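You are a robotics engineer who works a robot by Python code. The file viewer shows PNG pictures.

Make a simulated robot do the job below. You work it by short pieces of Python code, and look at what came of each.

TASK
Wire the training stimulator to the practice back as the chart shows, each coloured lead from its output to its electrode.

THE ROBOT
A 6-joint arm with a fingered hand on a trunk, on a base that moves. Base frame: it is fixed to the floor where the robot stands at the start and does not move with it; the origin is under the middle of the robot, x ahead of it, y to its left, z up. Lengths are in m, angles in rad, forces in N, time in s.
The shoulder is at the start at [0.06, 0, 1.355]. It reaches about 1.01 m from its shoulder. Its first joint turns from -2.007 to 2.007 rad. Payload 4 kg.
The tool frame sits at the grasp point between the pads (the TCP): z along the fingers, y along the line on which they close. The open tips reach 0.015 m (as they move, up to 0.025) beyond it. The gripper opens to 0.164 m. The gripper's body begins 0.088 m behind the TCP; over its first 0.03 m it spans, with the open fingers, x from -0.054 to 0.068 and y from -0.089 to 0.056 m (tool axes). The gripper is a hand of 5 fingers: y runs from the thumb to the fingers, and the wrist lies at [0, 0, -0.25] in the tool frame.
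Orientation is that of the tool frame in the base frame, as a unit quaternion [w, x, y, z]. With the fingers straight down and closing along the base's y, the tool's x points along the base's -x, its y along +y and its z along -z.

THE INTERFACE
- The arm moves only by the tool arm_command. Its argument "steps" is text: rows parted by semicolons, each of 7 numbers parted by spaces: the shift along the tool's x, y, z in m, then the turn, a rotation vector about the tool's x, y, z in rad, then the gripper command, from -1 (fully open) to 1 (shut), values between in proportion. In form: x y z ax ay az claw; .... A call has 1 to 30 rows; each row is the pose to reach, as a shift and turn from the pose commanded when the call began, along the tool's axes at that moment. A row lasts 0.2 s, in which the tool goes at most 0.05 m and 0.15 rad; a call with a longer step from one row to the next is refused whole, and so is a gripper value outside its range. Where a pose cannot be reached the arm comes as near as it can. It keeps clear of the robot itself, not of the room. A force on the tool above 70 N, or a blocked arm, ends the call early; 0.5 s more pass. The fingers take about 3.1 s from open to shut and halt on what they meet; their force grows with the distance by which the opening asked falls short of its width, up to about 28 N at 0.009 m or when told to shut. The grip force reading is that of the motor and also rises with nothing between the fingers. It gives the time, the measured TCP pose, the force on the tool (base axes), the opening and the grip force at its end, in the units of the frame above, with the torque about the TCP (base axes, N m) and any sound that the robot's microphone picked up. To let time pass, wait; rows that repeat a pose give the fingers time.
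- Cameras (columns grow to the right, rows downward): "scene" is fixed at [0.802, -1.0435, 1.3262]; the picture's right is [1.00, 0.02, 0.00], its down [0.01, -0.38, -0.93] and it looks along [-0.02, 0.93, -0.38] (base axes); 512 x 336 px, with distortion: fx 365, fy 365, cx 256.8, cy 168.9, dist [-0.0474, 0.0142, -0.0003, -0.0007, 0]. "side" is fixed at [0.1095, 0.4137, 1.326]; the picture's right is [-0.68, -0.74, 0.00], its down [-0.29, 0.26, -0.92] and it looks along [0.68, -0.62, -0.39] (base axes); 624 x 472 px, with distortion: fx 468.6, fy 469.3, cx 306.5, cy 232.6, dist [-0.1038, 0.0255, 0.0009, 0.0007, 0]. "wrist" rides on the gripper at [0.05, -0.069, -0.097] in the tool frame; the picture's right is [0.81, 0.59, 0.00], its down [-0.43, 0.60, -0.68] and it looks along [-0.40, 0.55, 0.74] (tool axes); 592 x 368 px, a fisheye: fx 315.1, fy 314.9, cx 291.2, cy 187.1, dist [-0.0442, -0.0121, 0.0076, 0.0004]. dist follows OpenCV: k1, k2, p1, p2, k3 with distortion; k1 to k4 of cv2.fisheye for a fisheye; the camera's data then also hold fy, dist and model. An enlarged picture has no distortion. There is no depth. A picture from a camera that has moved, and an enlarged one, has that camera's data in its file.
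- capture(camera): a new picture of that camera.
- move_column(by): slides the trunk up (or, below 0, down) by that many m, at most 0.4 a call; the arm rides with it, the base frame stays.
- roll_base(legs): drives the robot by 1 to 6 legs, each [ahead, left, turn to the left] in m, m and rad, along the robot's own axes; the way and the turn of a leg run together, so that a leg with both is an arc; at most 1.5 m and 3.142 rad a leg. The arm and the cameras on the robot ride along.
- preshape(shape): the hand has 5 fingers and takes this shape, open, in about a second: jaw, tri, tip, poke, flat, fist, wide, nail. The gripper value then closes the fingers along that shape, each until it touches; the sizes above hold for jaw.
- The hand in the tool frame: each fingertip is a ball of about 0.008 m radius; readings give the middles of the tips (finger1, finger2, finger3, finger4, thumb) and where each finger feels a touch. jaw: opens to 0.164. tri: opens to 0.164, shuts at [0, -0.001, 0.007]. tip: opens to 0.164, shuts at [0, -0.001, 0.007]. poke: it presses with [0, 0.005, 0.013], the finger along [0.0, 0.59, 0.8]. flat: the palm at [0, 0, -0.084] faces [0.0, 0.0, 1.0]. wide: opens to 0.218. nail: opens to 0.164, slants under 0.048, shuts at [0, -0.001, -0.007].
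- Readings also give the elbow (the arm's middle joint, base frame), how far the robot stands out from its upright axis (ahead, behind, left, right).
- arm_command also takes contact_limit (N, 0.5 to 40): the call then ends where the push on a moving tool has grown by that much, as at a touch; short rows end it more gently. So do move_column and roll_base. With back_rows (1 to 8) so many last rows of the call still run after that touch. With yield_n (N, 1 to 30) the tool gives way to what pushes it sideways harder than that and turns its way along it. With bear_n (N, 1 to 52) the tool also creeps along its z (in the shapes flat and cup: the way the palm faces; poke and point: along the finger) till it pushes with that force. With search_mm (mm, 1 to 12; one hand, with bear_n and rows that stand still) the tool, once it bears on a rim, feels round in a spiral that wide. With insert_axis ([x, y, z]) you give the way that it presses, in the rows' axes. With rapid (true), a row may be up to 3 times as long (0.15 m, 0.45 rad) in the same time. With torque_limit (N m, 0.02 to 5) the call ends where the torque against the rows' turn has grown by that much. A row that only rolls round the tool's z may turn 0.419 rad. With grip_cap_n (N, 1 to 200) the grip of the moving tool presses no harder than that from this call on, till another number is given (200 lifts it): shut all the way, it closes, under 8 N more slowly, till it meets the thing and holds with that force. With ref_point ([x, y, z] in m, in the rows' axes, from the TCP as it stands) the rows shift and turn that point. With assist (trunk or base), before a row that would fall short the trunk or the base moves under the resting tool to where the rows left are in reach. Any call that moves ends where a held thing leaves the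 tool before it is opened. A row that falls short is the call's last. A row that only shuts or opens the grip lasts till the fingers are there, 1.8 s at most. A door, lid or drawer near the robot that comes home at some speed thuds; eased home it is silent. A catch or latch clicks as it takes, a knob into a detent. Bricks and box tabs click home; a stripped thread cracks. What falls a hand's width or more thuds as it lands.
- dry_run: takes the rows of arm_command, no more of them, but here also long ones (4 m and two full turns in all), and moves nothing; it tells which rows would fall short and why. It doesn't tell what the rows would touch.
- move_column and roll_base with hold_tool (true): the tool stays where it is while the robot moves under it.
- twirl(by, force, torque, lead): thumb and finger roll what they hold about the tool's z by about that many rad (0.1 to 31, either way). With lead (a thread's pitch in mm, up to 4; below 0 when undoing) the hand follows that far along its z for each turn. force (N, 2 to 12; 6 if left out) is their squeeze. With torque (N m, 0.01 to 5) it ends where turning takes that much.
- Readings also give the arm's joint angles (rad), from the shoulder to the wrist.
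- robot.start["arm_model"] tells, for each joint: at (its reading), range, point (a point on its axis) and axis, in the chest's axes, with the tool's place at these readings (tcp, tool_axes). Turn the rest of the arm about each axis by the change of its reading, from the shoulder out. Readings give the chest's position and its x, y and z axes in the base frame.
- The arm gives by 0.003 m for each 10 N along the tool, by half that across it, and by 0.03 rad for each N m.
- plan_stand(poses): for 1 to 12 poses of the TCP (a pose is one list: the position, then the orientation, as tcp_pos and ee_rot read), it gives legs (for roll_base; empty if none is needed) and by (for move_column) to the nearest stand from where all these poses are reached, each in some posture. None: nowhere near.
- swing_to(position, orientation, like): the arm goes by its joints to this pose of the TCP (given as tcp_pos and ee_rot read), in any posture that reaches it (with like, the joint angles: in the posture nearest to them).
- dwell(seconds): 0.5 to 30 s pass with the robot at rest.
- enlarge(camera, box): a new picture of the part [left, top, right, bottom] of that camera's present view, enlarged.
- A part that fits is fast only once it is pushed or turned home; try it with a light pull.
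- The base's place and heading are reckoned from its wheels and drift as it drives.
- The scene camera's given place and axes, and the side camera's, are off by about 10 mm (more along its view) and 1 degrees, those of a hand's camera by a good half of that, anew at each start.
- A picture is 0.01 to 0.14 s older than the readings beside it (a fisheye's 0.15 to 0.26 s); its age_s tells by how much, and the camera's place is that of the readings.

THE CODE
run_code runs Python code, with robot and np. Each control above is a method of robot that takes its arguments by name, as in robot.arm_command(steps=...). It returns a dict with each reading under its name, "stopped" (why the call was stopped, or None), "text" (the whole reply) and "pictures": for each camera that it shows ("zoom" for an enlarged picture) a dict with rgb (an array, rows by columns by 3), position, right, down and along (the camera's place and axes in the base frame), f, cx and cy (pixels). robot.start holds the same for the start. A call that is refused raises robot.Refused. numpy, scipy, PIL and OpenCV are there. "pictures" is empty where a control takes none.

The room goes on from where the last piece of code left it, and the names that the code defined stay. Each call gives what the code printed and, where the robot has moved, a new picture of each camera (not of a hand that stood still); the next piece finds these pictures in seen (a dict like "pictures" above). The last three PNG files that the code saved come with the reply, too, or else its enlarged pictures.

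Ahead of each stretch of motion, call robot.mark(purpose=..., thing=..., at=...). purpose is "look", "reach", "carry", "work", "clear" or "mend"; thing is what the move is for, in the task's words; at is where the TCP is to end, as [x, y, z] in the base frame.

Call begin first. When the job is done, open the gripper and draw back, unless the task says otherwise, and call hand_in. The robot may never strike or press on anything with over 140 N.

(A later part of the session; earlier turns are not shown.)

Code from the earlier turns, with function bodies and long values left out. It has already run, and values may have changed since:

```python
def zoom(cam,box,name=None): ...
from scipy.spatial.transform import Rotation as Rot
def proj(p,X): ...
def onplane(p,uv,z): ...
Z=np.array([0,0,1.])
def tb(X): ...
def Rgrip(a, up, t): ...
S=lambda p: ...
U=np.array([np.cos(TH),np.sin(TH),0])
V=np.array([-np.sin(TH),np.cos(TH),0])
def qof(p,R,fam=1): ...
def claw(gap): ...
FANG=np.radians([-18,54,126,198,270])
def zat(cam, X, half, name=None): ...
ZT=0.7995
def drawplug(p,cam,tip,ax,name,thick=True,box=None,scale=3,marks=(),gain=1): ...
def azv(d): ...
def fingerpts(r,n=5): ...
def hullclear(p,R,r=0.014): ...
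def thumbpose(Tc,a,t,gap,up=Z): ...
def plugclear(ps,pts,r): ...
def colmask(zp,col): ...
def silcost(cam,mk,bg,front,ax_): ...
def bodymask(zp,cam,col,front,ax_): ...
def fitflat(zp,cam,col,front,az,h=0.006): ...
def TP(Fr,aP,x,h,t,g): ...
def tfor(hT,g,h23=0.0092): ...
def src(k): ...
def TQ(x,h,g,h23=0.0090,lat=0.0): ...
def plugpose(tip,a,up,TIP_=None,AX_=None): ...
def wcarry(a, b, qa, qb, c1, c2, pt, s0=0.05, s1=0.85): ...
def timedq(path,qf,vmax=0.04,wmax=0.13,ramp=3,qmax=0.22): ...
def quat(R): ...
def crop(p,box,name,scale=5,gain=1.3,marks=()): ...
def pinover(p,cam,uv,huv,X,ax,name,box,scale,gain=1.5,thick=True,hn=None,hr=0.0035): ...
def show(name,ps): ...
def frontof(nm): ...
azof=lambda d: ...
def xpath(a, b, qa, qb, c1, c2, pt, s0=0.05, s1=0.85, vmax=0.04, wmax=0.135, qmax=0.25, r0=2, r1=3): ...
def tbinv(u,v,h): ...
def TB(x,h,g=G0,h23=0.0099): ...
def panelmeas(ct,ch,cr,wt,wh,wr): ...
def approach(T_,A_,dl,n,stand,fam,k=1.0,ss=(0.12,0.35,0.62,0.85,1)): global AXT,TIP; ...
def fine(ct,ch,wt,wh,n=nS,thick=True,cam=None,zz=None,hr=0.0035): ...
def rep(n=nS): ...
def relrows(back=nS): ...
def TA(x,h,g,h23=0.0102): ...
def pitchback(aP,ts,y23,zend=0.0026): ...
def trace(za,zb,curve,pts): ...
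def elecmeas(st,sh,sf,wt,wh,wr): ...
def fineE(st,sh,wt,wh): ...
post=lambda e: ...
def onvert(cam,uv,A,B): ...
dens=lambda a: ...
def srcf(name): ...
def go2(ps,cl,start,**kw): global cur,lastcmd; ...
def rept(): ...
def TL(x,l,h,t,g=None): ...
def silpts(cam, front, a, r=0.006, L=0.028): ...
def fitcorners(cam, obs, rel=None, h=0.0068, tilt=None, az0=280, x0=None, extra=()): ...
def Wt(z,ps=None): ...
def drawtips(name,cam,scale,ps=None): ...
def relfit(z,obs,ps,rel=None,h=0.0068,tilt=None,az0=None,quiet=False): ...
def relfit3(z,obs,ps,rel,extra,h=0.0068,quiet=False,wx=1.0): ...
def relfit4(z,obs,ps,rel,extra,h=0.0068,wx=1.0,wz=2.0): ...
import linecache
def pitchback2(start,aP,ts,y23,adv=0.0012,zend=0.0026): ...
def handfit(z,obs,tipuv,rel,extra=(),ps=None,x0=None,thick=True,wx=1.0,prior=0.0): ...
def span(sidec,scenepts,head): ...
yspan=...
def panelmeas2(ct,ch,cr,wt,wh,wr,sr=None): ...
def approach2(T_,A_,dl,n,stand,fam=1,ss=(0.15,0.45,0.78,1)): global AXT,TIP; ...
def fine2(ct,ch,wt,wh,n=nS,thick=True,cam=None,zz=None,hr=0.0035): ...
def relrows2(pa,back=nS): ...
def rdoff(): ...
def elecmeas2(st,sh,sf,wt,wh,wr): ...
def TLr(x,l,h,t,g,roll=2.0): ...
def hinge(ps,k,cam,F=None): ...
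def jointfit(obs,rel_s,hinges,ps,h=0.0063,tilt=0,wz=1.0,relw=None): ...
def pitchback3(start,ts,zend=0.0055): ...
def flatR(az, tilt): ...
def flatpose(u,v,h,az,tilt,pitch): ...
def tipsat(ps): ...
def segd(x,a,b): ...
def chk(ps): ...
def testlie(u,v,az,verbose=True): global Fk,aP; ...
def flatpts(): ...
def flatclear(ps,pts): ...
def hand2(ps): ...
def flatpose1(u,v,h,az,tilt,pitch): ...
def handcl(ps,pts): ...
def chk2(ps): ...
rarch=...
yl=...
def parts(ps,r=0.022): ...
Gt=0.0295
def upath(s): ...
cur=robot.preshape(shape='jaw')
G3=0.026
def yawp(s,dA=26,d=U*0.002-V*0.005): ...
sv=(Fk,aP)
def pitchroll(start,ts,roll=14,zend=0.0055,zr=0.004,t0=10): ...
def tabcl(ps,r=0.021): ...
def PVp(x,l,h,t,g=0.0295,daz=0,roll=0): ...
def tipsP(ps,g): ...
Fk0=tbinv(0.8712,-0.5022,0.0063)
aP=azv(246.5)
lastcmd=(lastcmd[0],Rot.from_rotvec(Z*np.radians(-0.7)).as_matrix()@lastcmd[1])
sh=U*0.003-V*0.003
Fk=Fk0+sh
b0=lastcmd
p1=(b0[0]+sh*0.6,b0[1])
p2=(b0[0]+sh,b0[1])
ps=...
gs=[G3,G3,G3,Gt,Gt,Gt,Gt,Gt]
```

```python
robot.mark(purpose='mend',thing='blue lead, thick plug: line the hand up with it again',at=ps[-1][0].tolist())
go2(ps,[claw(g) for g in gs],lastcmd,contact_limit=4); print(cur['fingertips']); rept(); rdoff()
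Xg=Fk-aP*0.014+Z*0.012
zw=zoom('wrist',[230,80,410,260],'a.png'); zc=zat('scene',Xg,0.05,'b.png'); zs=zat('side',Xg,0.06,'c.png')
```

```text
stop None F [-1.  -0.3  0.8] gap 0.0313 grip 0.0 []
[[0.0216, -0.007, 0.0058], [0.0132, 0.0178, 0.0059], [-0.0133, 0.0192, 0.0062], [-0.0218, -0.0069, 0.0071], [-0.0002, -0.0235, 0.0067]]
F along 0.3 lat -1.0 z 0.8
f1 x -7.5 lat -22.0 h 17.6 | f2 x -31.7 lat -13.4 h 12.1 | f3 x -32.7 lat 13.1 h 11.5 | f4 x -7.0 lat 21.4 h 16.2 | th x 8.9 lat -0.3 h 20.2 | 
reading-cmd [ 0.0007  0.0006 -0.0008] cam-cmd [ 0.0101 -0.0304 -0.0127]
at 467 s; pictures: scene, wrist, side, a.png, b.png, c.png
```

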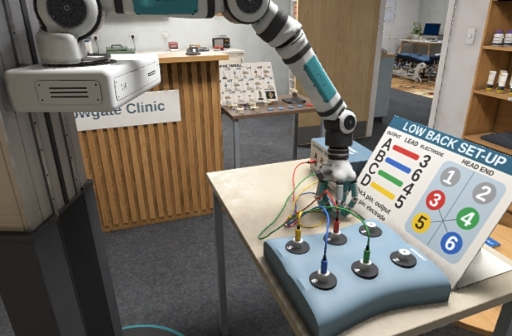

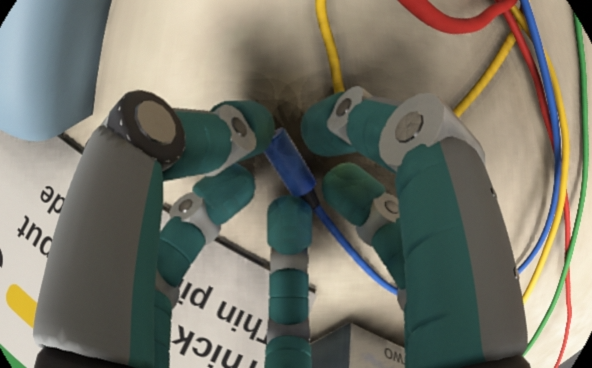

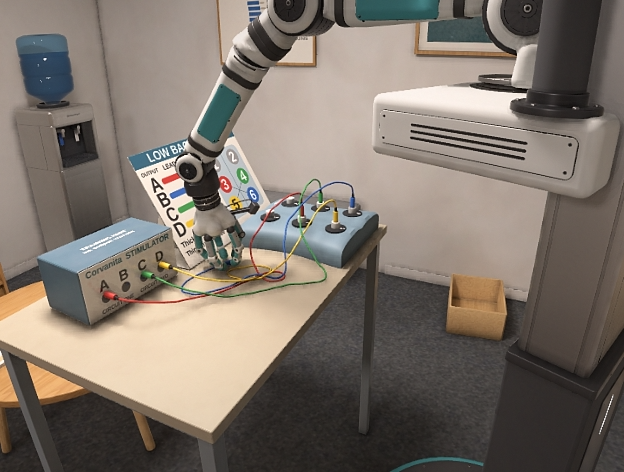

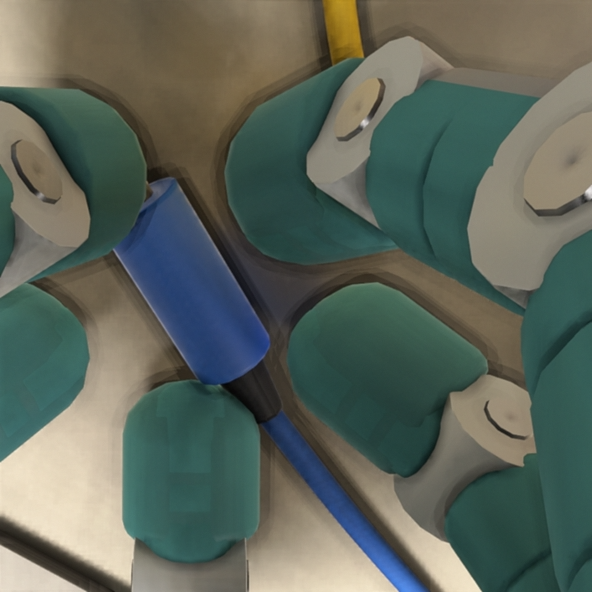

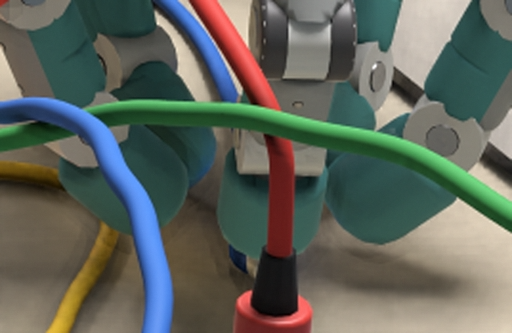

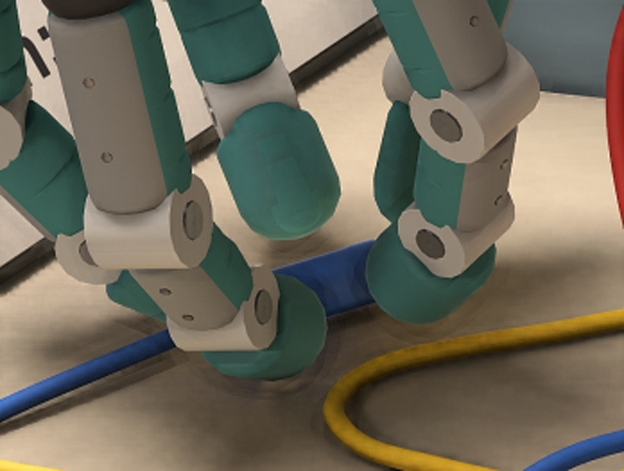

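```python
rdoff()
fr,a,cam=relfit(zw,[(174,179),None,(270,345),(199,381)],lastcmd,tilt=0,h=0.0063)
drawplug(zw,cam,fr+a*0.009,a,'a.png',thick=True,scale=1.5); drawtips('a.png',cam,1.5,lastcmd)
cs=S(zs); print([proj(cs,hinge(lastcmd,k,cs))[0].round(0) for k in (0,1)])
pl=(lastcmd[0]-Z*0.001,lastcmd[1]); _=relfit(zw,[(174,179),None,(270,345),(199,381)],pl,tilt=0,h=0.0063,quiet=True)
print('cord',[tb(onplane(cs,uv,ZT+h)).round(4).tolist() for uv,h in [((165,341),0.005),((90,372),0.0035),((10,406),0.0025)]])
print('yellow',[tb(onplane(cs,uv,ZT+0.002)).round(3).tolist() for uv in [(600,323),(500,341),(400,361),(350,383),(335,410),(350,440)]])
```

```text
reading-cmd [ 0.0007  0.0006 -0.0008] cam-cmd [ 0.0015  0.0008 -0.0003]
pivot [ 874.  -504.9] az 240.6 tilt 0.0 rms 3.0 hand az 246.5
   f1 world x -4.2 lat -22.5 h 18.3  plug frame x -4.2 up 12.0
   f2 world x -29.2 lat -16.7 h 13.0  plug frame x -29.2 up 6.7
   f3 world x -33.2 lat 9.6 h 12.4  plug frame x -33.2 up 6.1
   f4 world x -8.5 lat 20.6 h 17.0  plug frame x -8.5 up 10.7
   th world x 9.8 lat 0.8 h 20.8  plug frame x 9.8 up 14.5
[array([422., 246.]), array([270., 303.])]
pivot [ 873.5 -505.1] az 240.6 tilt 0.0 rms 2.7 hand az 246.5
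   th world x 9.4 lat 1.2 h 19.8  plug frame x 9.4 up 13.5
cord [[0.8958, -0.4653, 0.005], [0.9031, -0.451, 0.0035], [0.9099, -0.4349, 0.0025]]
yellow [[0.826, -0.511, 0.002], [0.84, -0.497, 0.002], [0.853, -0.482, 0.002], [0.857, -0.47, 0.002], [0.853, -0.46, 0.002], [0.844, -0.451, 0.002]]
at 467 s; pictures: a.png
```

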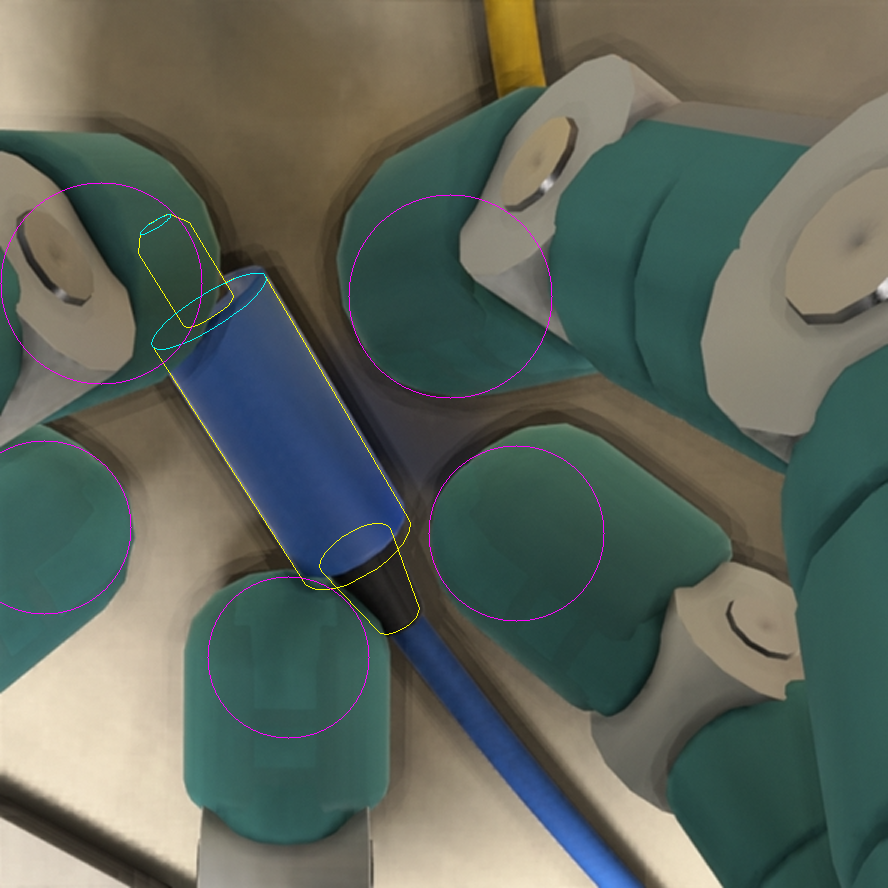

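```python
Fk=tbinv(0.8738,-0.5050,0.0063); aP=azv(244.5)
m=lastcmd[0]+lastcmd[1]@np.array([0,0.809*0.02275,0.0066]); x0=(m-Fk)@aP*1e3; l0=(m-Fk)@np.cross(Z,aP)*1e3; print(x0,l0)
ps=[PVp(x0-0.2,l0,12.1,10.2,Gt,0.6),PVp(x0-0.4,l0,12.1,8.3),PVp(x0-0.4,l0,12.1,6.8),PVp(x0-0.1,l0,12.1,5.4),PVp(x0+0.6,l0+0.2,12.1,4.3),PVp(x0+1.4,l0+0.4,12.1,3.4)]
for p_ in ps: print(tipsP(p_,Gt))
robot.mark(purpose='reach',thing='blue lead, thick plug: tip it up by its pin',at=ps[-1][0].tolist())
go2(ps,claw(Gt),lastcmd,contact_limit=4,grip_cap_n=1); print(cur['fingertips']); rept()
zw=zoom('wrist',[230,80,410,260],'a.png'); zc=zat('scene',Xg,0.05,'b.png'); zs=zat('side',Xg,0.06,'c.png')
```

```text
-31.248190619859272 -1.344791492600009
f1 -6.2 -22.7 16.6 | f2 -31.3 -14.7 12.1 | f3 -31.6 12.0 12.1 | f4 -6.6 20.6 16.6 | th 9.1 -0.9 19.4
f1 -6.5 -23.0 15.8 | f2 -31.6 -14.7 12.1 | f3 -31.6 12.0 12.1 | f4 -6.5 20.3 15.8 | th 9.1 -1.3 18.0
f1 -6.4 -23.0 15.1 | f2 -31.6 -14.7 12.1 | f3 -31.6 12.0 12.1 | f4 -6.4 20.3 15.1 | th 9.2 -1.3 17.0
f1 -6.0 -23.0 14.5 | f2 -31.3 -14.7 12.1 | f3 -31.3 12.0 12.1 | f4 -6.0 20.3 14.5 | th 9.6 -1.3 16.0
f1 -5.3 -22.8 14.0 | f2 -30.6 -14.5 12.1 | f3 -30.6 12.2 12.1 | f4 -5.3 20.5 14.0 | th 10.4 -1.1 15.2
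f1 -4.5 -22.6 13.6 | f2 -29.8 -14.3 12.1 | f3 -29.8 12.4 12.1 | f4 -4.5 20.7 13.6 | th 11.2 -0.9 14.5
stop None F [ 0.6 -0.3  0.8] gap 0.0314 grip 0.1 ['touch: [-, -, [-0.0077, 0.0138, 0.0088], -, [-0.0003, -0.0203, 0.0127]]']
[[0.0216, -0.007, 0.0058], [0.0132, 0.0178, 0.0059], [-0.0126, 0.0187, 0.0062], [-0.0218, -0.0069, 0.0071], [-0.0002, -0.0235, 0.0067]]
F along 0.3 lat 0.6 z 0.8
f1 x -6.1 lat -22.4 h 15.3 | f2 x -30.8 lat -13.8 h 13.6 | f3 x -31.4 lat 12.0 h 13.2 | f4 x -5.7 lat 20.9 h 13.9 | th x 10.6 lat -0.8 h 15.4 |
at 469 s; pictures: scene, wrist, side, a.png, b.png, c.png
```

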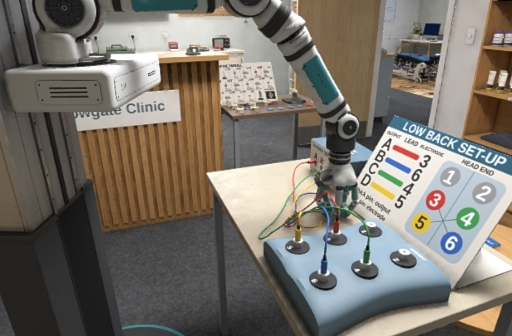

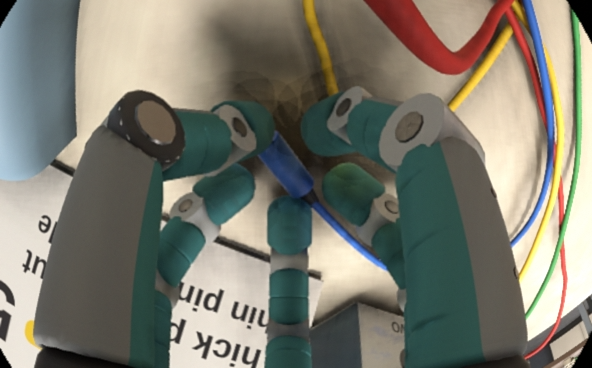

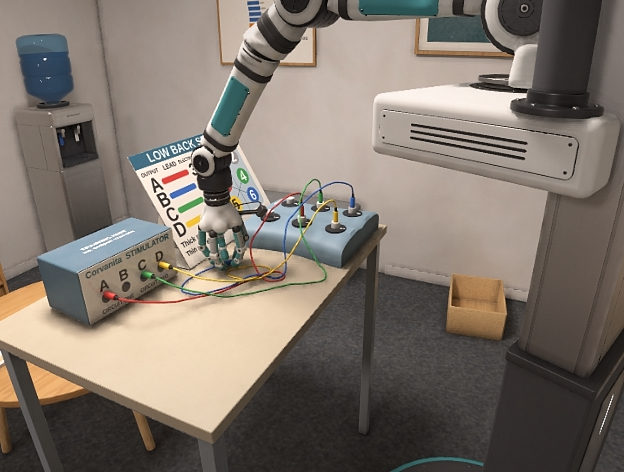

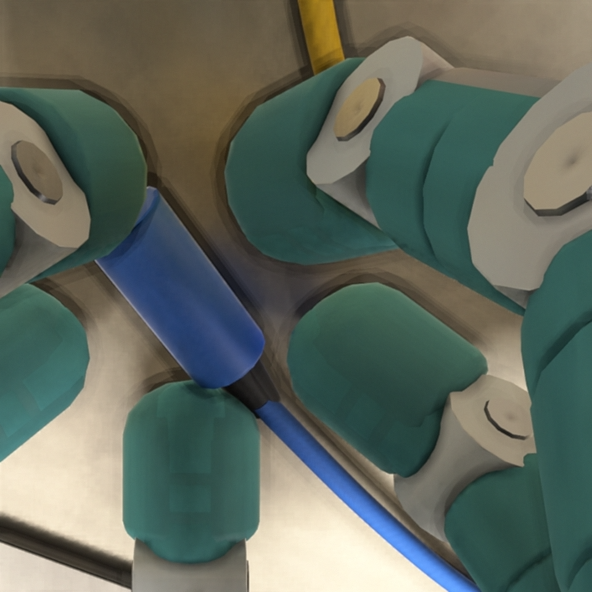

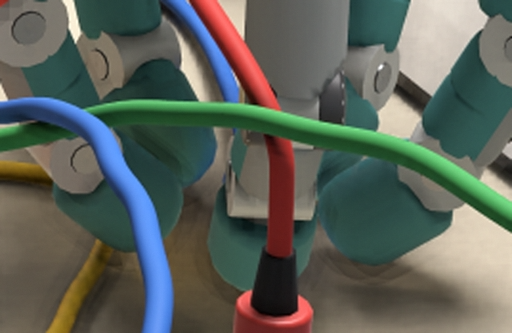

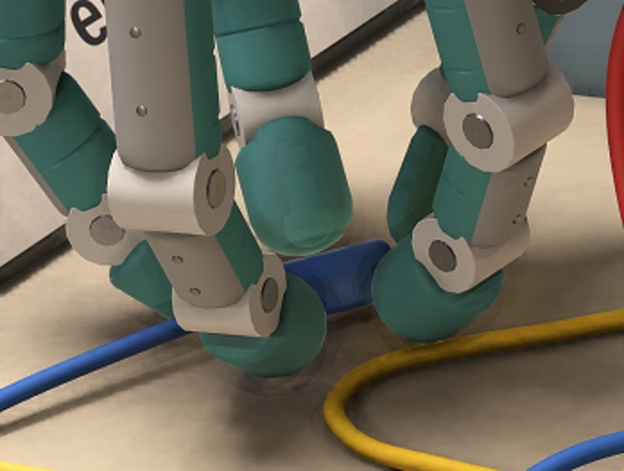

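```python
rdoff()
cs=S(zs); print([proj(cs,hinge(lastcmd,k,cs))[0].round(0) for k in (0,1)])
pl=(lastcmd[0]+Z*0.0008,lastcmd[1])
fr,a,cam=relfit(zw,[(152,186),(97,262),(265,341),(203,386)],pl,rel=(264,409),h=0.0063)
drawplug(zw,cam,fr+a*0.009,a,'a.png',thick=True,scale=1.5); drawtips('a.png',cam,1.5,pl)
_=jointfit([(152,186),(97,262),(265,341),(203,386)],(192,322),[(0,(438,259+4)),(1,(270,297+4))],lastcmd,tilt=None,relw=(264,409))
```

```text
reading-cmd [0.0008 0.0012 0.0008] cam-cmd [ 0.0005  0.0016 -0.0009]
[array([436., 257.]), array([278., 292.])]
pivot [ 874.7 -505.9] az 241.8 tilt 0.2 rms 5.9 hand az 244.5
   f1 world x -3.8 lat -24.0 h 15.2  plug frame x -3.9 up 8.9
   f2 world x -29.0 lat -16.7 h 13.6  plug frame x -29.0 up 7.2
   f3 world x -31.1 lat 9.0 h 13.3  plug frame x -31.1 up 6.9
   f4 world x -5.9 lat 19.4 h 13.9  plug frame x -6.0 up 7.6
   th world x 11.6 lat -1.4 h 15.3  plug frame x 11.6 up 9.0
pivot [ 874.1 -502.3] az 242.2 tilt 1.8 hand az 244.5 hand off uvh [-0.8  3.5  1. ] [ 7. 12. -9. -8. -0. -3. -3.  3.  4. -1.  5.  2. -7. -1.  0. -3. -2.  3.  1.  0.]
   f1 world x -3.8 lat -24.0 h 15.4  plug frame x -4.2 up 8.9
   f2 world x -28.8 lat -16.6 h 13.8  plug frame x -29.2 up 6.6
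   f3 world x -30.8 lat 9.1 h 13.4  plug frame x -31.2 up 6.2
   f4 world x -5.5 lat 19.3 h 14.1  plug frame x -6.0 up 7.6
   th world x 11.9 lat -1.6 h 15.4  plug frame x 11.4 up 9.5
at 469 s; pictures: a.png
```

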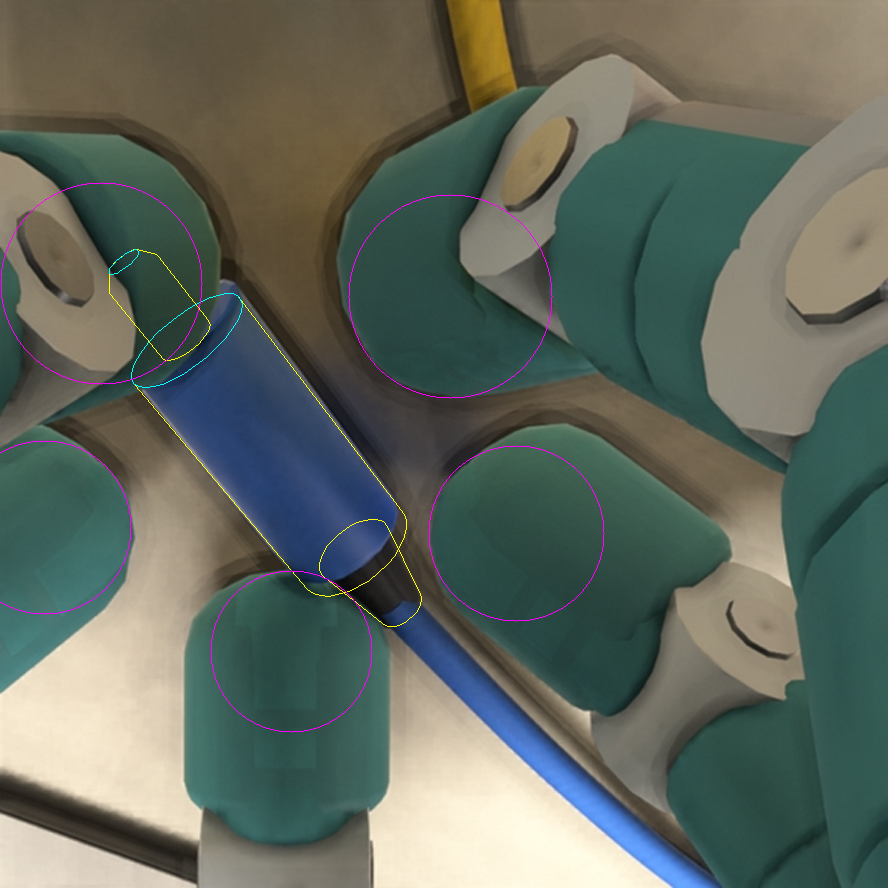

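```python
lastcmd=(lastcmd[0]+Z*0.0008,lastcmd[1])
Fk=tbinv(0.8747,-0.5056,0.0063); aP=azv(239.0)
print('now',tipsP(lastcmd,Gt))
def TLd(x,l,h,t,daz):
    global aP,Fk
    s=(aP,Fk); c=Fk+aP*x*1e-3+np.cross(Z,aP)*l*1e-3; a=azv(azof(aP)+daz)
    return thumbpose(np.array([c[0],c[1],ZT+h*1e-3]),a,t,Gt)
ps=[TLd(10.4,-0.7,16.8,4.6,5.0),TLd(9.3,-0.5,18.2,6.2,3.0),TLd(8.9,-0.3,18.8,6.5,1.0),TLd(8.8,-0.3,18.8,6.2,0)]
for p_ in ps: print(tipsP(p_,Gt))
robot.mark(purpose='mend',thing='blue lead, thick plug: free its rear from the finger',at=ps[-1][0].tolist())
go2(ps,claw(Gt),lastcmd,contact_limit=4); print(cur['fingertips']); rept()
zw=zoom('wrist',[230,80,410,260],'a.png'); zc=zat('scene',Xg,0.05,'b.png'); zs=zat('side',Xg,0.06,'c.png')
```

```text
now f1 -2.3 -24.0 14.4 | f2 -28.4 -18.2 12.9 | f3 -31.0 8.4 12.9 | f4 -6.5 19.1 14.4 | th 11.2 -0.9 15.3
f1 -3.3 -23.6 15.7 | f2 -29.3 -17.6 13.7 | f3 -31.6 9.0 13.7 | f4 -7.1 19.5 15.7 | th 10.4 -0.7 17.0
f1 -5.2 -22.9 16.7 | f2 -30.9 -16.0 14.0 | f3 -32.3 10.7 14.0 | f4 -7.5 20.3 16.7 | th 9.3 -0.5 18.4
f1 -6.4 -22.2 17.2 | f2 -31.8 -14.4 14.3 | f3 -32.2 12.4 14.3 | f4 -7.1 21.1 17.2 | th 8.9 -0.3 19.0
f1 -6.8 -21.9 17.3 | f2 -32.1 -13.7 14.6 | f3 -32.1 13.1 14.6 | f4 -6.8 21.3 17.3 | th 8.8 -0.3 19.0
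stop None F [ 0.2 -0.3 -0.2] gap 0.0292 grip 0.1 []
[[0.0216, -0.007, 0.0058], [0.0132, 0.0178, 0.0059], [-0.0126, 0.0187, 0.0062], [-0.0218, -0.0069, 0.0071], [0.0006, -0.0228, 0.0075]]
F along 0.3 lat 0.2 z -0.2
f1 x -7.2 lat -21.4 h 17.0 | f2 x -31.8 lat -12.7 h 14.1 | f3 x -32.3 lat 13.1 h 13.6 | f4 x -6.7 lat 22.0 h 15.6 | th x 8.9 lat -0.6 h 17.0 |
at 471 s; pictures: scene, wrist, side, a.png, b.png, c.png
```

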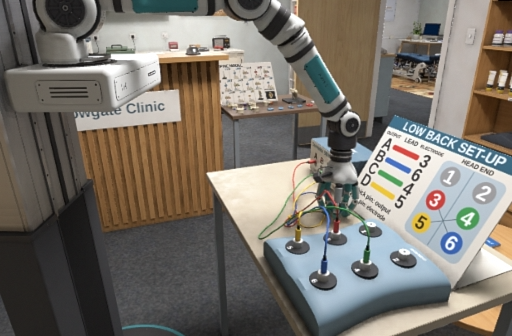

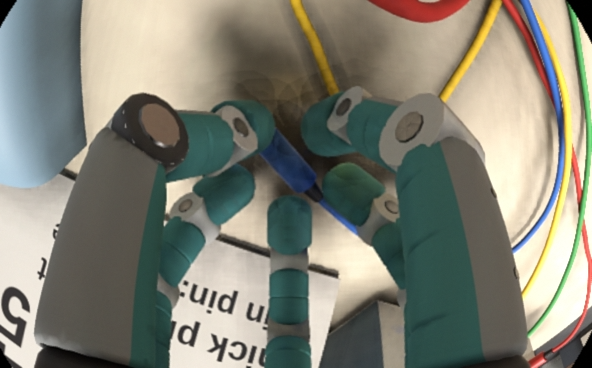

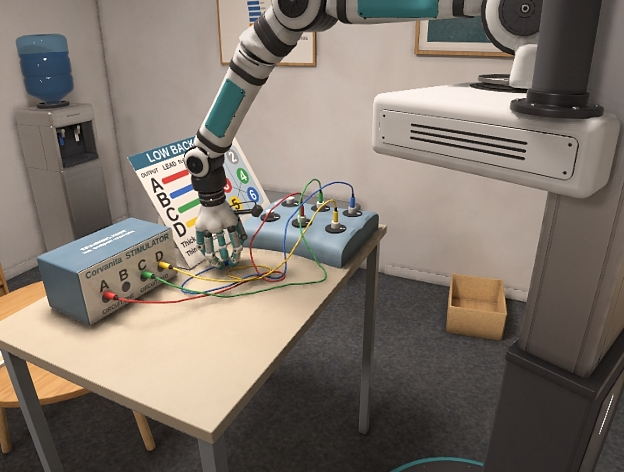

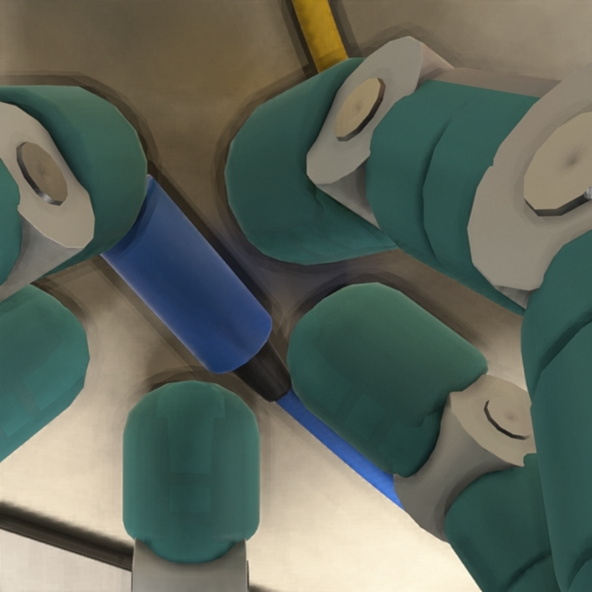

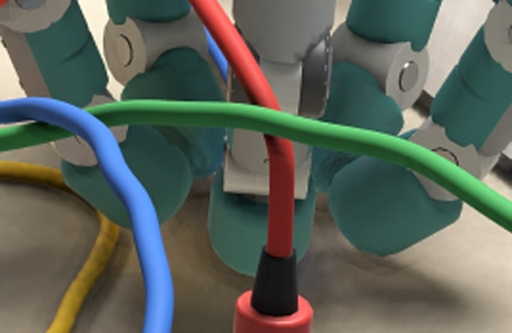

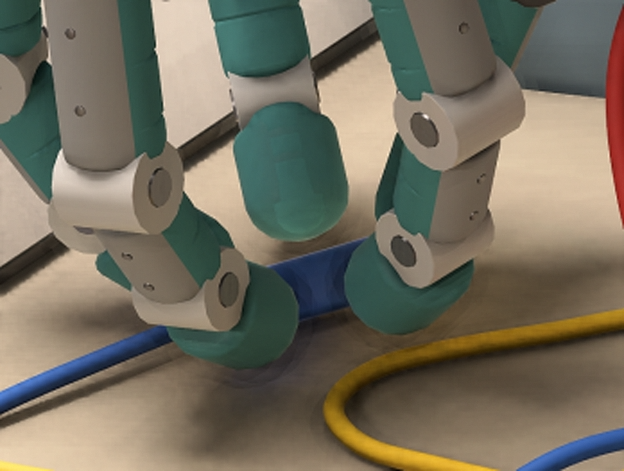

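```python
rdoff()
cs=S(zs); print([proj(cs,hinge(lastcmd,k,cs))[0].round(0) for k in (0,1)])
for dz in (0,-0.001):
    pl=(lastcmd[0]+Z*dz,lastcmd[1])
    fr,a,cam=relfit(zw,[None,None,(272,323),(212,371)],pl,rel=(282,394),tilt=0,h=0.0063)
_=jointfit([(149,174),None,(272,323),(212,371)],(196,326),[(0,(404,249+4)),(1,(229,292+4))],lastcmd,tilt=0,relw=(282,394))
drawplug(zw,cam,fr+a*0.009,a,'a.png',thick=True,scale=1.5); drawtips('a.png',cam,1.5,pl)
```

```text
reading-cmd [ 0.0005 -0.0003 -0.0012] cam-cmd [ 0.0007  0.001  -0.0015]
[array([395., 245.]), array([237., 281.])]
pivot [ 876.2 -505.1] az 238.7 tilt 0.0 rms 1.4 hand az 239.0
   f1 world x -5.7 lat -23.0 h 18.1  plug frame x -5.7 up 11.8
   f2 world x -30.4 lat -14.7 h 15.3  plug frame x -30.4 up 9.0
   f3 world x -31.4 lat 11.1 h 14.9  plug frame x -31.4 up 8.6
   f4 world x -5.9 lat 20.4 h 16.8  plug frame x -5.9 up 10.5
   th world x 10.1 lat -1.9 h 18.1  plug frame x 10.1 up 11.8
pivot [ 875.5 -505.4] az 238.6 tilt 0.0 rms 1.7 hand az 239.0
   f1 world x -6.3 lat -22.5 h 17.1  plug frame x -6.3 up 10.8
   f2 world x -31.0 lat -14.3 h 14.3  plug frame x -31.0 up 8.0
   f3 world x -32.0 lat 11.5 h 13.9  plug frame x -32.0 up 7.6
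   f4 world x -6.5 lat 20.9 h 15.8  plug frame x -6.5 up 9.5
   th world x 9.5 lat -1.4 h 17.1  plug frame x 9.5 up 10.8
pivot [ 875.  -504.3] az 241.3 tilt 0.0 hand az 239.0 hand off uvh [-1.1  2.1 -1.6] [ 4.  7. -0. -5. -2.  2. -1. -4.  1. -2. -6.  4.  5. -1. -2.  2. -2. -0.]
   f1 world x -7.9 lat -23.2 h 16.5  plug frame x -7.9 up 10.2
   f2 world x -32.1 lat -13.8 h 13.7  plug frame x -32.1 up 7.4
   f3 world x -32.0 lat 12.0 h 13.3  plug frame x -32.0 up 7.0
   f4 world x -6.1 lat 20.1 h 15.2  plug frame x -6.1 up 8.9
   th world x 8.9 lat -2.9 h 16.5  plug frame x 8.9 up 10.2
at 471 s; pictures: a.png
```

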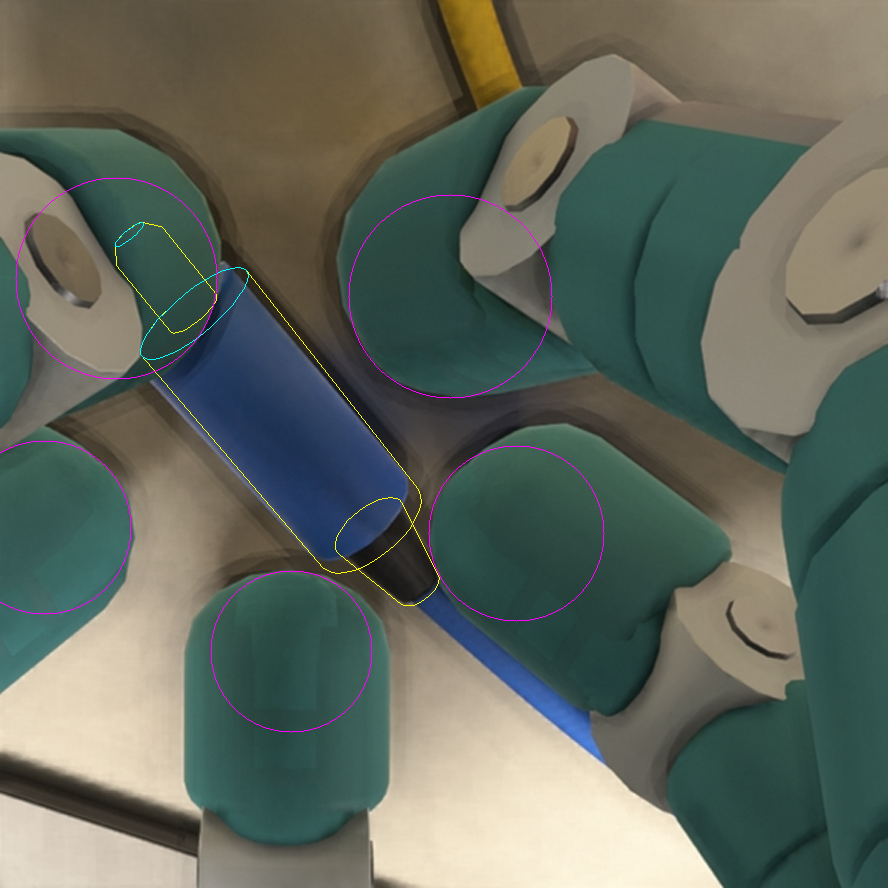

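```python
lastcmd=(lastcmd[0]-Z*0.0014,lastcmd[1])
fr,a,cam=relfit(zw,[(149,174),None,(272,323),(212,371)],lastcmd,rel=(282,394),tilt=0,h=0.0063)
Fk=fr.copy(); aP=azv(241.5)
ps=[TL(x,l,h,t) for x,l,h,t in [(9.0,-1.4,18.0,6.0),(9.2,0.0,18.0,5.4),(9.3,0.1,16.8,4.8),(9.4,0.3,15.8,4.2),(9.6,0.5,15.0,3.8)]]
robot.mark(purpose='reach',thing='blue lead, thick plug: tip it up by its pin',at=ps[-1][0].tolist())
go2(ps,claw(Gt),lastcmd,contact_limit=4); print(cur['fingertips']); rept()
zw=zoom('wrist',[230,80,410,260],'a.png'); zc=zat('scene',Xg,0.05,'b.png'); zs=zat('side',Xg,0.06,'c.png')
```

```text
pivot [ 876.  -506.5] az 241.0 tilt 0.0 rms 3.2 hand az 239.0
   f1 world x -7.9 lat -23.3 h 16.7  plug frame x -7.9 up 10.4
   f2 world x -32.2 lat -14.0 h 13.9  plug frame x -32.2 up 7.6
   f3 world x -32.2 lat 11.8 h 13.5  plug frame x -32.2 up 7.2
   f4 world x -6.3 lat 20.1 h 15.4  plug frame x -6.3 up 9.1
   th world x 8.7 lat -2.8 h 16.7  plug frame x 8.7 up 10.4
stop None F [-0.3 -1.   1.7] gap 0.0292 grip 0.2 ['touch: [-, -, -, -, [-0.0003, -0.0208, 0.0131]]']
[[0.0216, -0.007, 0.0058], [0.0132, 0.0178, 0.0059], [-0.0126, 0.0187, 0.0062], [-0.0218, -0.0069, 0.0071], [0.0006, -0.0228, 0.0075]]
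F along 1.0 lat -0.2 z 1.7
f1 x -6.2 lat -21.1 h 15.1 | f2 x -30.9 lat -12.6 h 13.3 | f3 x -31.6 lat 13.2 h 13.1 | f4 x -5.9 lat 22.3 h 14.0 | th x 9.8 lat -0.2 h 14.6 |
at 473 s; pictures: scene, wrist, side, a.png, b.png, c.png
```

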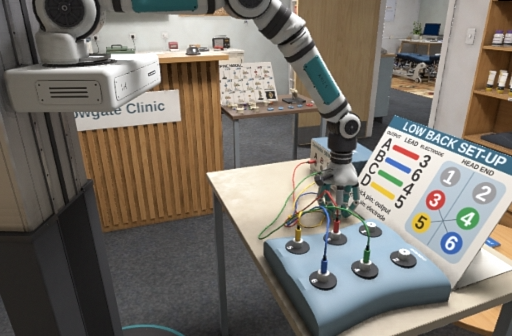

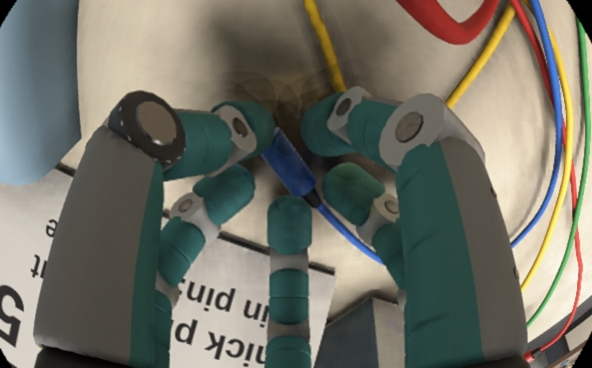

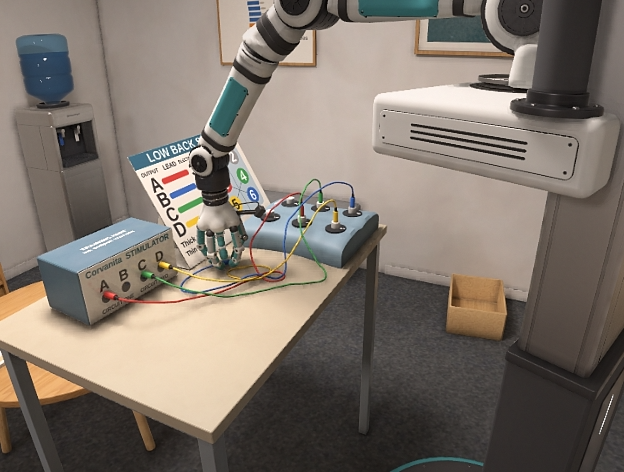

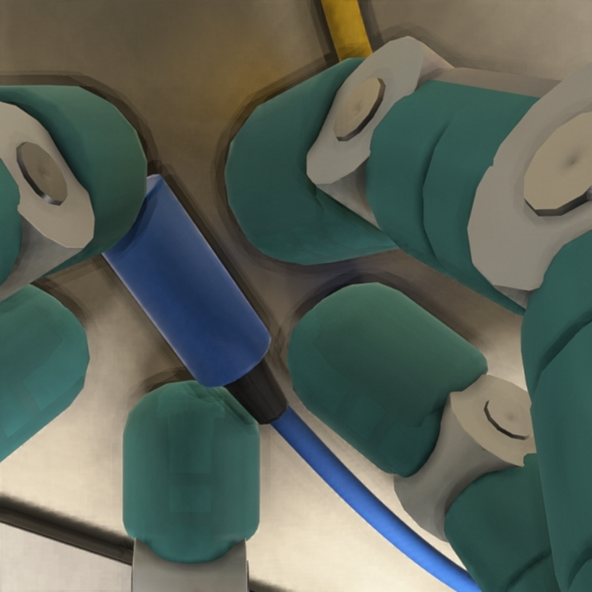

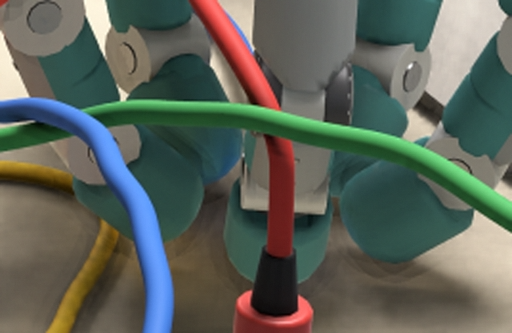

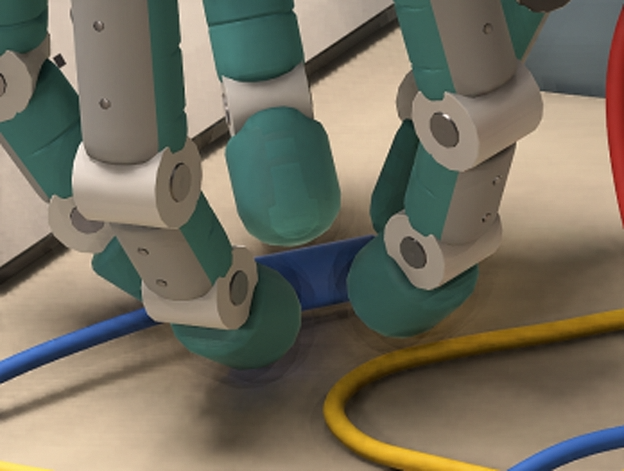

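```python
rdoff()
cs=S(zs); print([proj(cs,hinge(lastcmd,k,cs))[0].round(0) for k in (0,1)])
fr,a,cam,psT=jointfit([(161,175),None,(271,339),(202,383)],(178,303),[(0,(412,253+4)),(1,(239,289+4))],lastcmd,tilt=None,relw=(274,415))
drawplug(zw,cam,fr+a*0.009,a,'a.png',thick=True,scale=1.5); drawtips('a.png',cam,1.5,psT)
for tl in (6,9,12):
    print(tl); _=relfit(zw,[(161,175),None,(271,339),(202,383)],lastcmd,rel=(274,415),tilt=tl,h=0.0063)
```

```text
reading-cmd [-0.     -0.0001  0.0002] cam-cmd [ 0.0007  0.0027 -0.0003]
[array([407., 251.]), array([249., 284.])]
pivot [ 875.3 -499.8] az 239.8 tilt 9.3 hand az 241.5 hand off uvh [-2.6  6.5  2.2] [ 4.  7. -1. -2. -0.  2. -2. -3.  7. -1. -9.  0.  0. -2. -5.  5.  2.  0.]
   f1 world x -4.4 lat -22.7 h 17.1  plug frame x -7.0 up 9.9
   f2 world x -29.3 lat -15.1 h 15.4  plug frame x -31.4 up 4.1
   f3 world x -31.0 lat 10.7 h 15.0  plug frame x -33.0 up 3.5
   f4 world x -5.7 lat 20.7 h 15.8  plug frame x -8.1 up 8.4
   th world x 10.9 lat -1.2 h 16.5  plug frame x 8.1 up 11.7
6
pivot [ 876.4 -507.1] az 238.7 tilt 6.0 rms 2.8 hand az 241.5
   f1 world x -5.4 lat -21.9 h 15.0  plug frame x -6.9 up 8.0
   f2 world x -30.6 lat -14.7 h 13.2  plug frame x -31.7 up 3.6
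   f3 world x -32.7 lat 11.0 h 12.9  plug frame x -33.8 up 3.1
   f4 world x -7.5 lat 21.4 h 13.7  plug frame x -8.9 up 6.5
   th world x 9.4 lat -0.2 h 14.3  plug frame x 7.9 up 8.9
9
pivot [ 876.1 -507.2] az 239.5 tilt 9.0 rms 1.9 hand az 241.5
   f1 world x -6.0 lat -21.7 h 15.0  plug frame x -8.2 up 7.5
   f2 world x -31.0 lat -14.1 h 13.2  plug frame x -32.7 up 1.9
   f3 world x -32.8 lat 11.6 h 12.9  plug frame x -34.4 up 1.3
   f4 world x -7.5 lat 21.7 h 13.7  plug frame x -9.5 up 6.0
   th world x 9.1 lat -0.1 h 14.3  plug frame x 6.8 up 9.3
12
pivot [ 875.8 -507.3] az 240.4 tilt 12.0 rms 2.5 hand az 241.5
   f1 world x -6.6 lat -21.4 h 15.0  plug frame x -9.5 up 7.0
   f2 world x -31.4 lat -13.5 h 13.2  plug frame x -33.4 up 0.1
   f3 world x -32.8 lat 12.3 h 12.9  plug frame x -34.7 up -0.5
   f4 world x -7.4 lat 22.0 h 13.7  plug frame x -10.0 up 5.5
   th world x 8.9 lat -0.1 h 14.3  plug frame x 5.8 up 9.6
at 473 s; pictures: a.png
```

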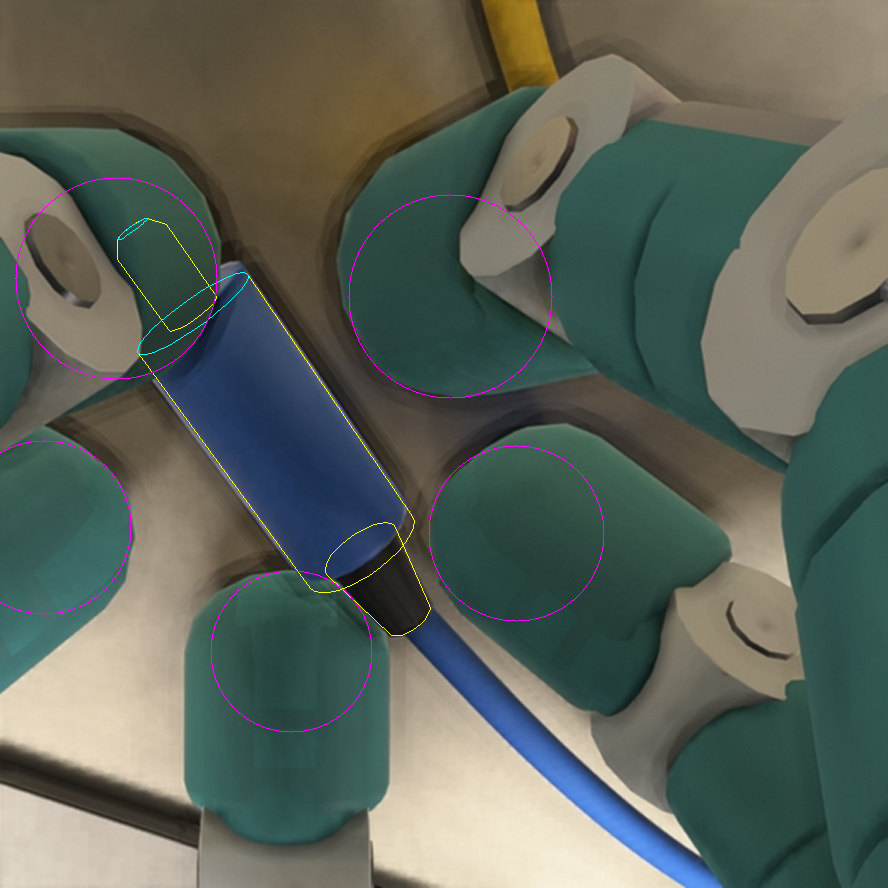

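```python
ps=[TL(x,l,h,t) for x,l,h,t in [(9.9,0.6,14.3,3.7),(10.7,0.8,13.7,3.5),(11.8,1.0,13.2,3.2),(12.7,1.1,12.9,3.0)]]
go2(ps,claw(Gt),lastcmd,contact_limit=4); print(cur['fingertips']); rept()
zw=zoom('wrist',[230,80,410,260],'a.png'); zc=zat('scene',Xg,0.05,'b.png'); zs=zat('side',Xg,0.06,'c.png')
```

```text
stop None F [ 0.3 -0.7  1.4] gap 0.0295 grip 0.1 ['touch: [-, -, -, -, [0.0006, -0.0189, 0.0113]]']
[[0.0216, -0.007, 0.0058], [0.0132, 0.0178, 0.0059], [-0.0126, 0.0187, 0.0062], [-0.0218, -0.0069, 0.0071], [0.0006, -0.0228, 0.0075]]
F along 0.7 lat 0.4 z 1.4
f1 x -6.4 lat -20.7 h 13.3 | f2 x -31.1 lat -12.1 h 11.8 | f3 x -31.8 lat 13.7 h 11.5 | f4 x -6.1 lat 22.7 h 12.0 | th x 9.6 lat 0.2 h 12.5 |
at 474 s; pictures: scene, wrist, side, a.png, b.png, c.png
```

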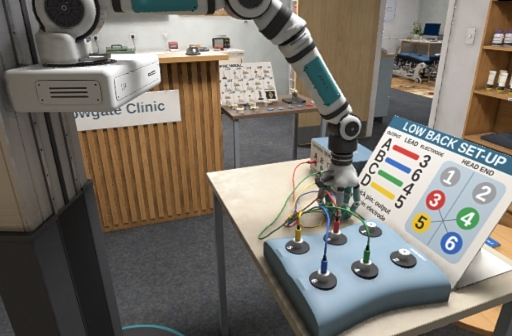

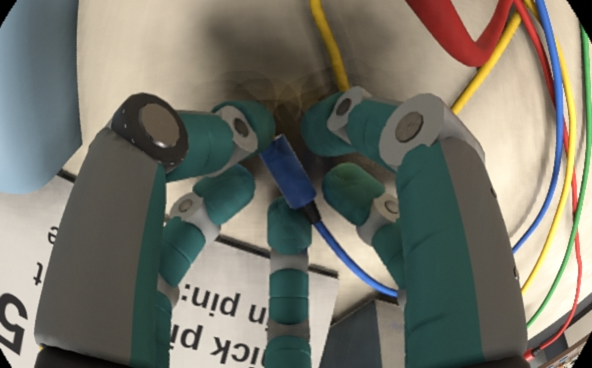

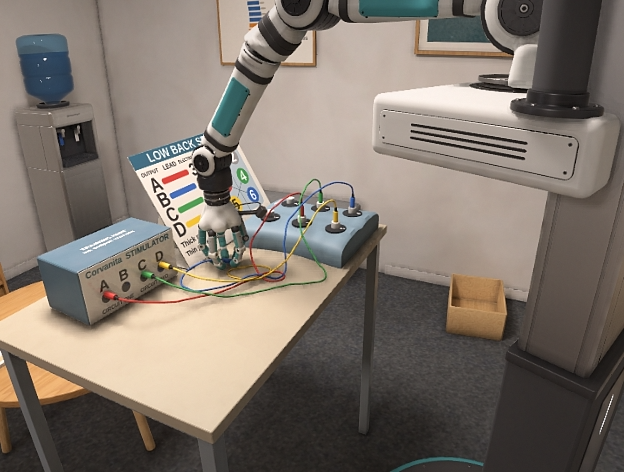

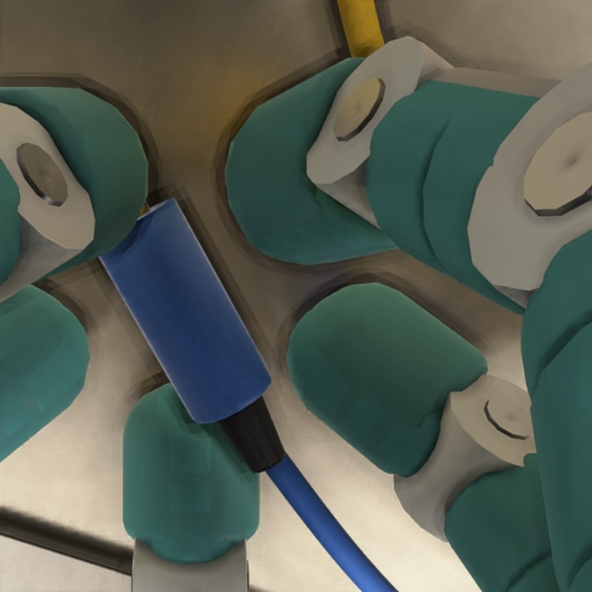

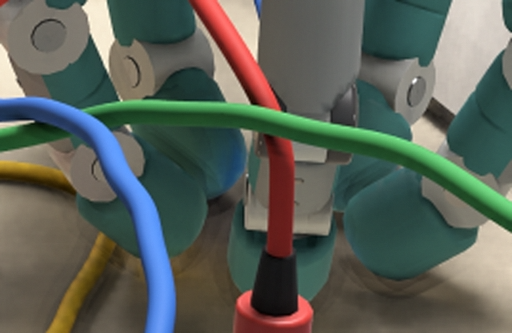

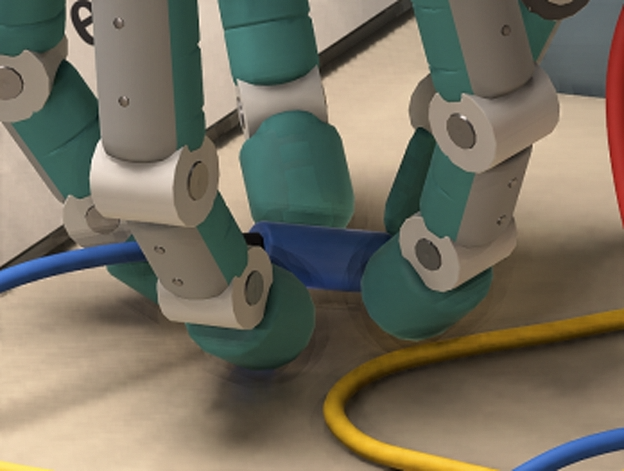

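```python
rdoff()
for tl in (19,22):
    print(tl); fr,a,cam=relfit(zw,[(175,198),(101,257),(272,383),(197,422)],lastcmd,rel=(271,464),tilt=tl,h=0.0065)
ps=[TL(12.6,1.2,13.0,2.9,G3),TL(12.5,1.3,13.0,2.8,G3)]
ps=[(p_+np.cross(Z,aP)*0.0002,R_) for p_,R_ in ps]
go2(ps,claw(G3),lastcmd); print(cur['fingertips']); rept()
zw=zoom('wrist',[230,80,410,260],'a.png'); zc=zat('scene',Xg,0.05,'b.png'); zs=zat('side',Xg,0.06,'c.png')
```

```text
reading-cmd [0.0014 0.0028 0.0002] cam-cmd [ 0.0005  0.0013 -0.0015]
19
pivot [ 877.3 -506.7] az 237.0 tilt 19.0 rms 3.5 hand az 241.5
   f1 world x -0.9 lat -21.9 h 13.1  plug frame x -4.9 up 5.6
   f2 world x -26.2 lat -15.4 h 11.7  plug frame x -28.4 up -4.0
   f3 world x -29.1 lat 10.2 h 11.3  plug frame x -31.1 up -5.2
   f4 world x -4.3 lat 21.4 h 11.8  plug frame x -7.8 up 3.2
   th world x 13.3 lat 0.3 h 12.2  plug frame x 8.8 up 9.4
22
pivot [ 877.3 -506.6] az 238.1 tilt 22.0 rms 3.9 hand az 241.5
   f1 world x -1.3 lat -21.8 h 13.1  plug frame x -5.9 up 5.2
   f2 world x -26.5 lat -14.9 h 11.7  plug frame x -28.8 up -5.6
   f3 world x -28.9 lat 10.8 h 11.3  plug frame x -30.8 up -6.8
   f4 world x -3.9 lat 21.5 h 11.8  plug frame x -7.8 up 3.0
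   th world x 13.3 lat 0.1 h 12.2  plug frame x 8.0 up 9.8
stop None F [-0.2  0.   0.1] gap 0.0292 grip 1.1 ['touch: [-, -, -, -, [0.0001, -0.0178, 0.0128]]']
[[0.0211, -0.0071, 0.0056], [0.0132, 0.0178, 0.0059], [-0.0128, 0.0166, 0.0066], [-0.021, -0.0071, 0.0063], [0.0002, -0.021, 0.0059]]
F along 0.0 lat -0.2 z 0.1
f1 x -3.7 lat -21.2 h 12.5 | f2 x -28.5 lat -13.1 h 10.8 | f3 x -27.1 lat 12.9 h 10.2 | f4 x -3.4 lat 20.9 h 11.8 | th x 10.3 lat -0.4 h 13.0 |
at 475 s; pictures: scene, wrist, side, a.png, b.png, c.png
```

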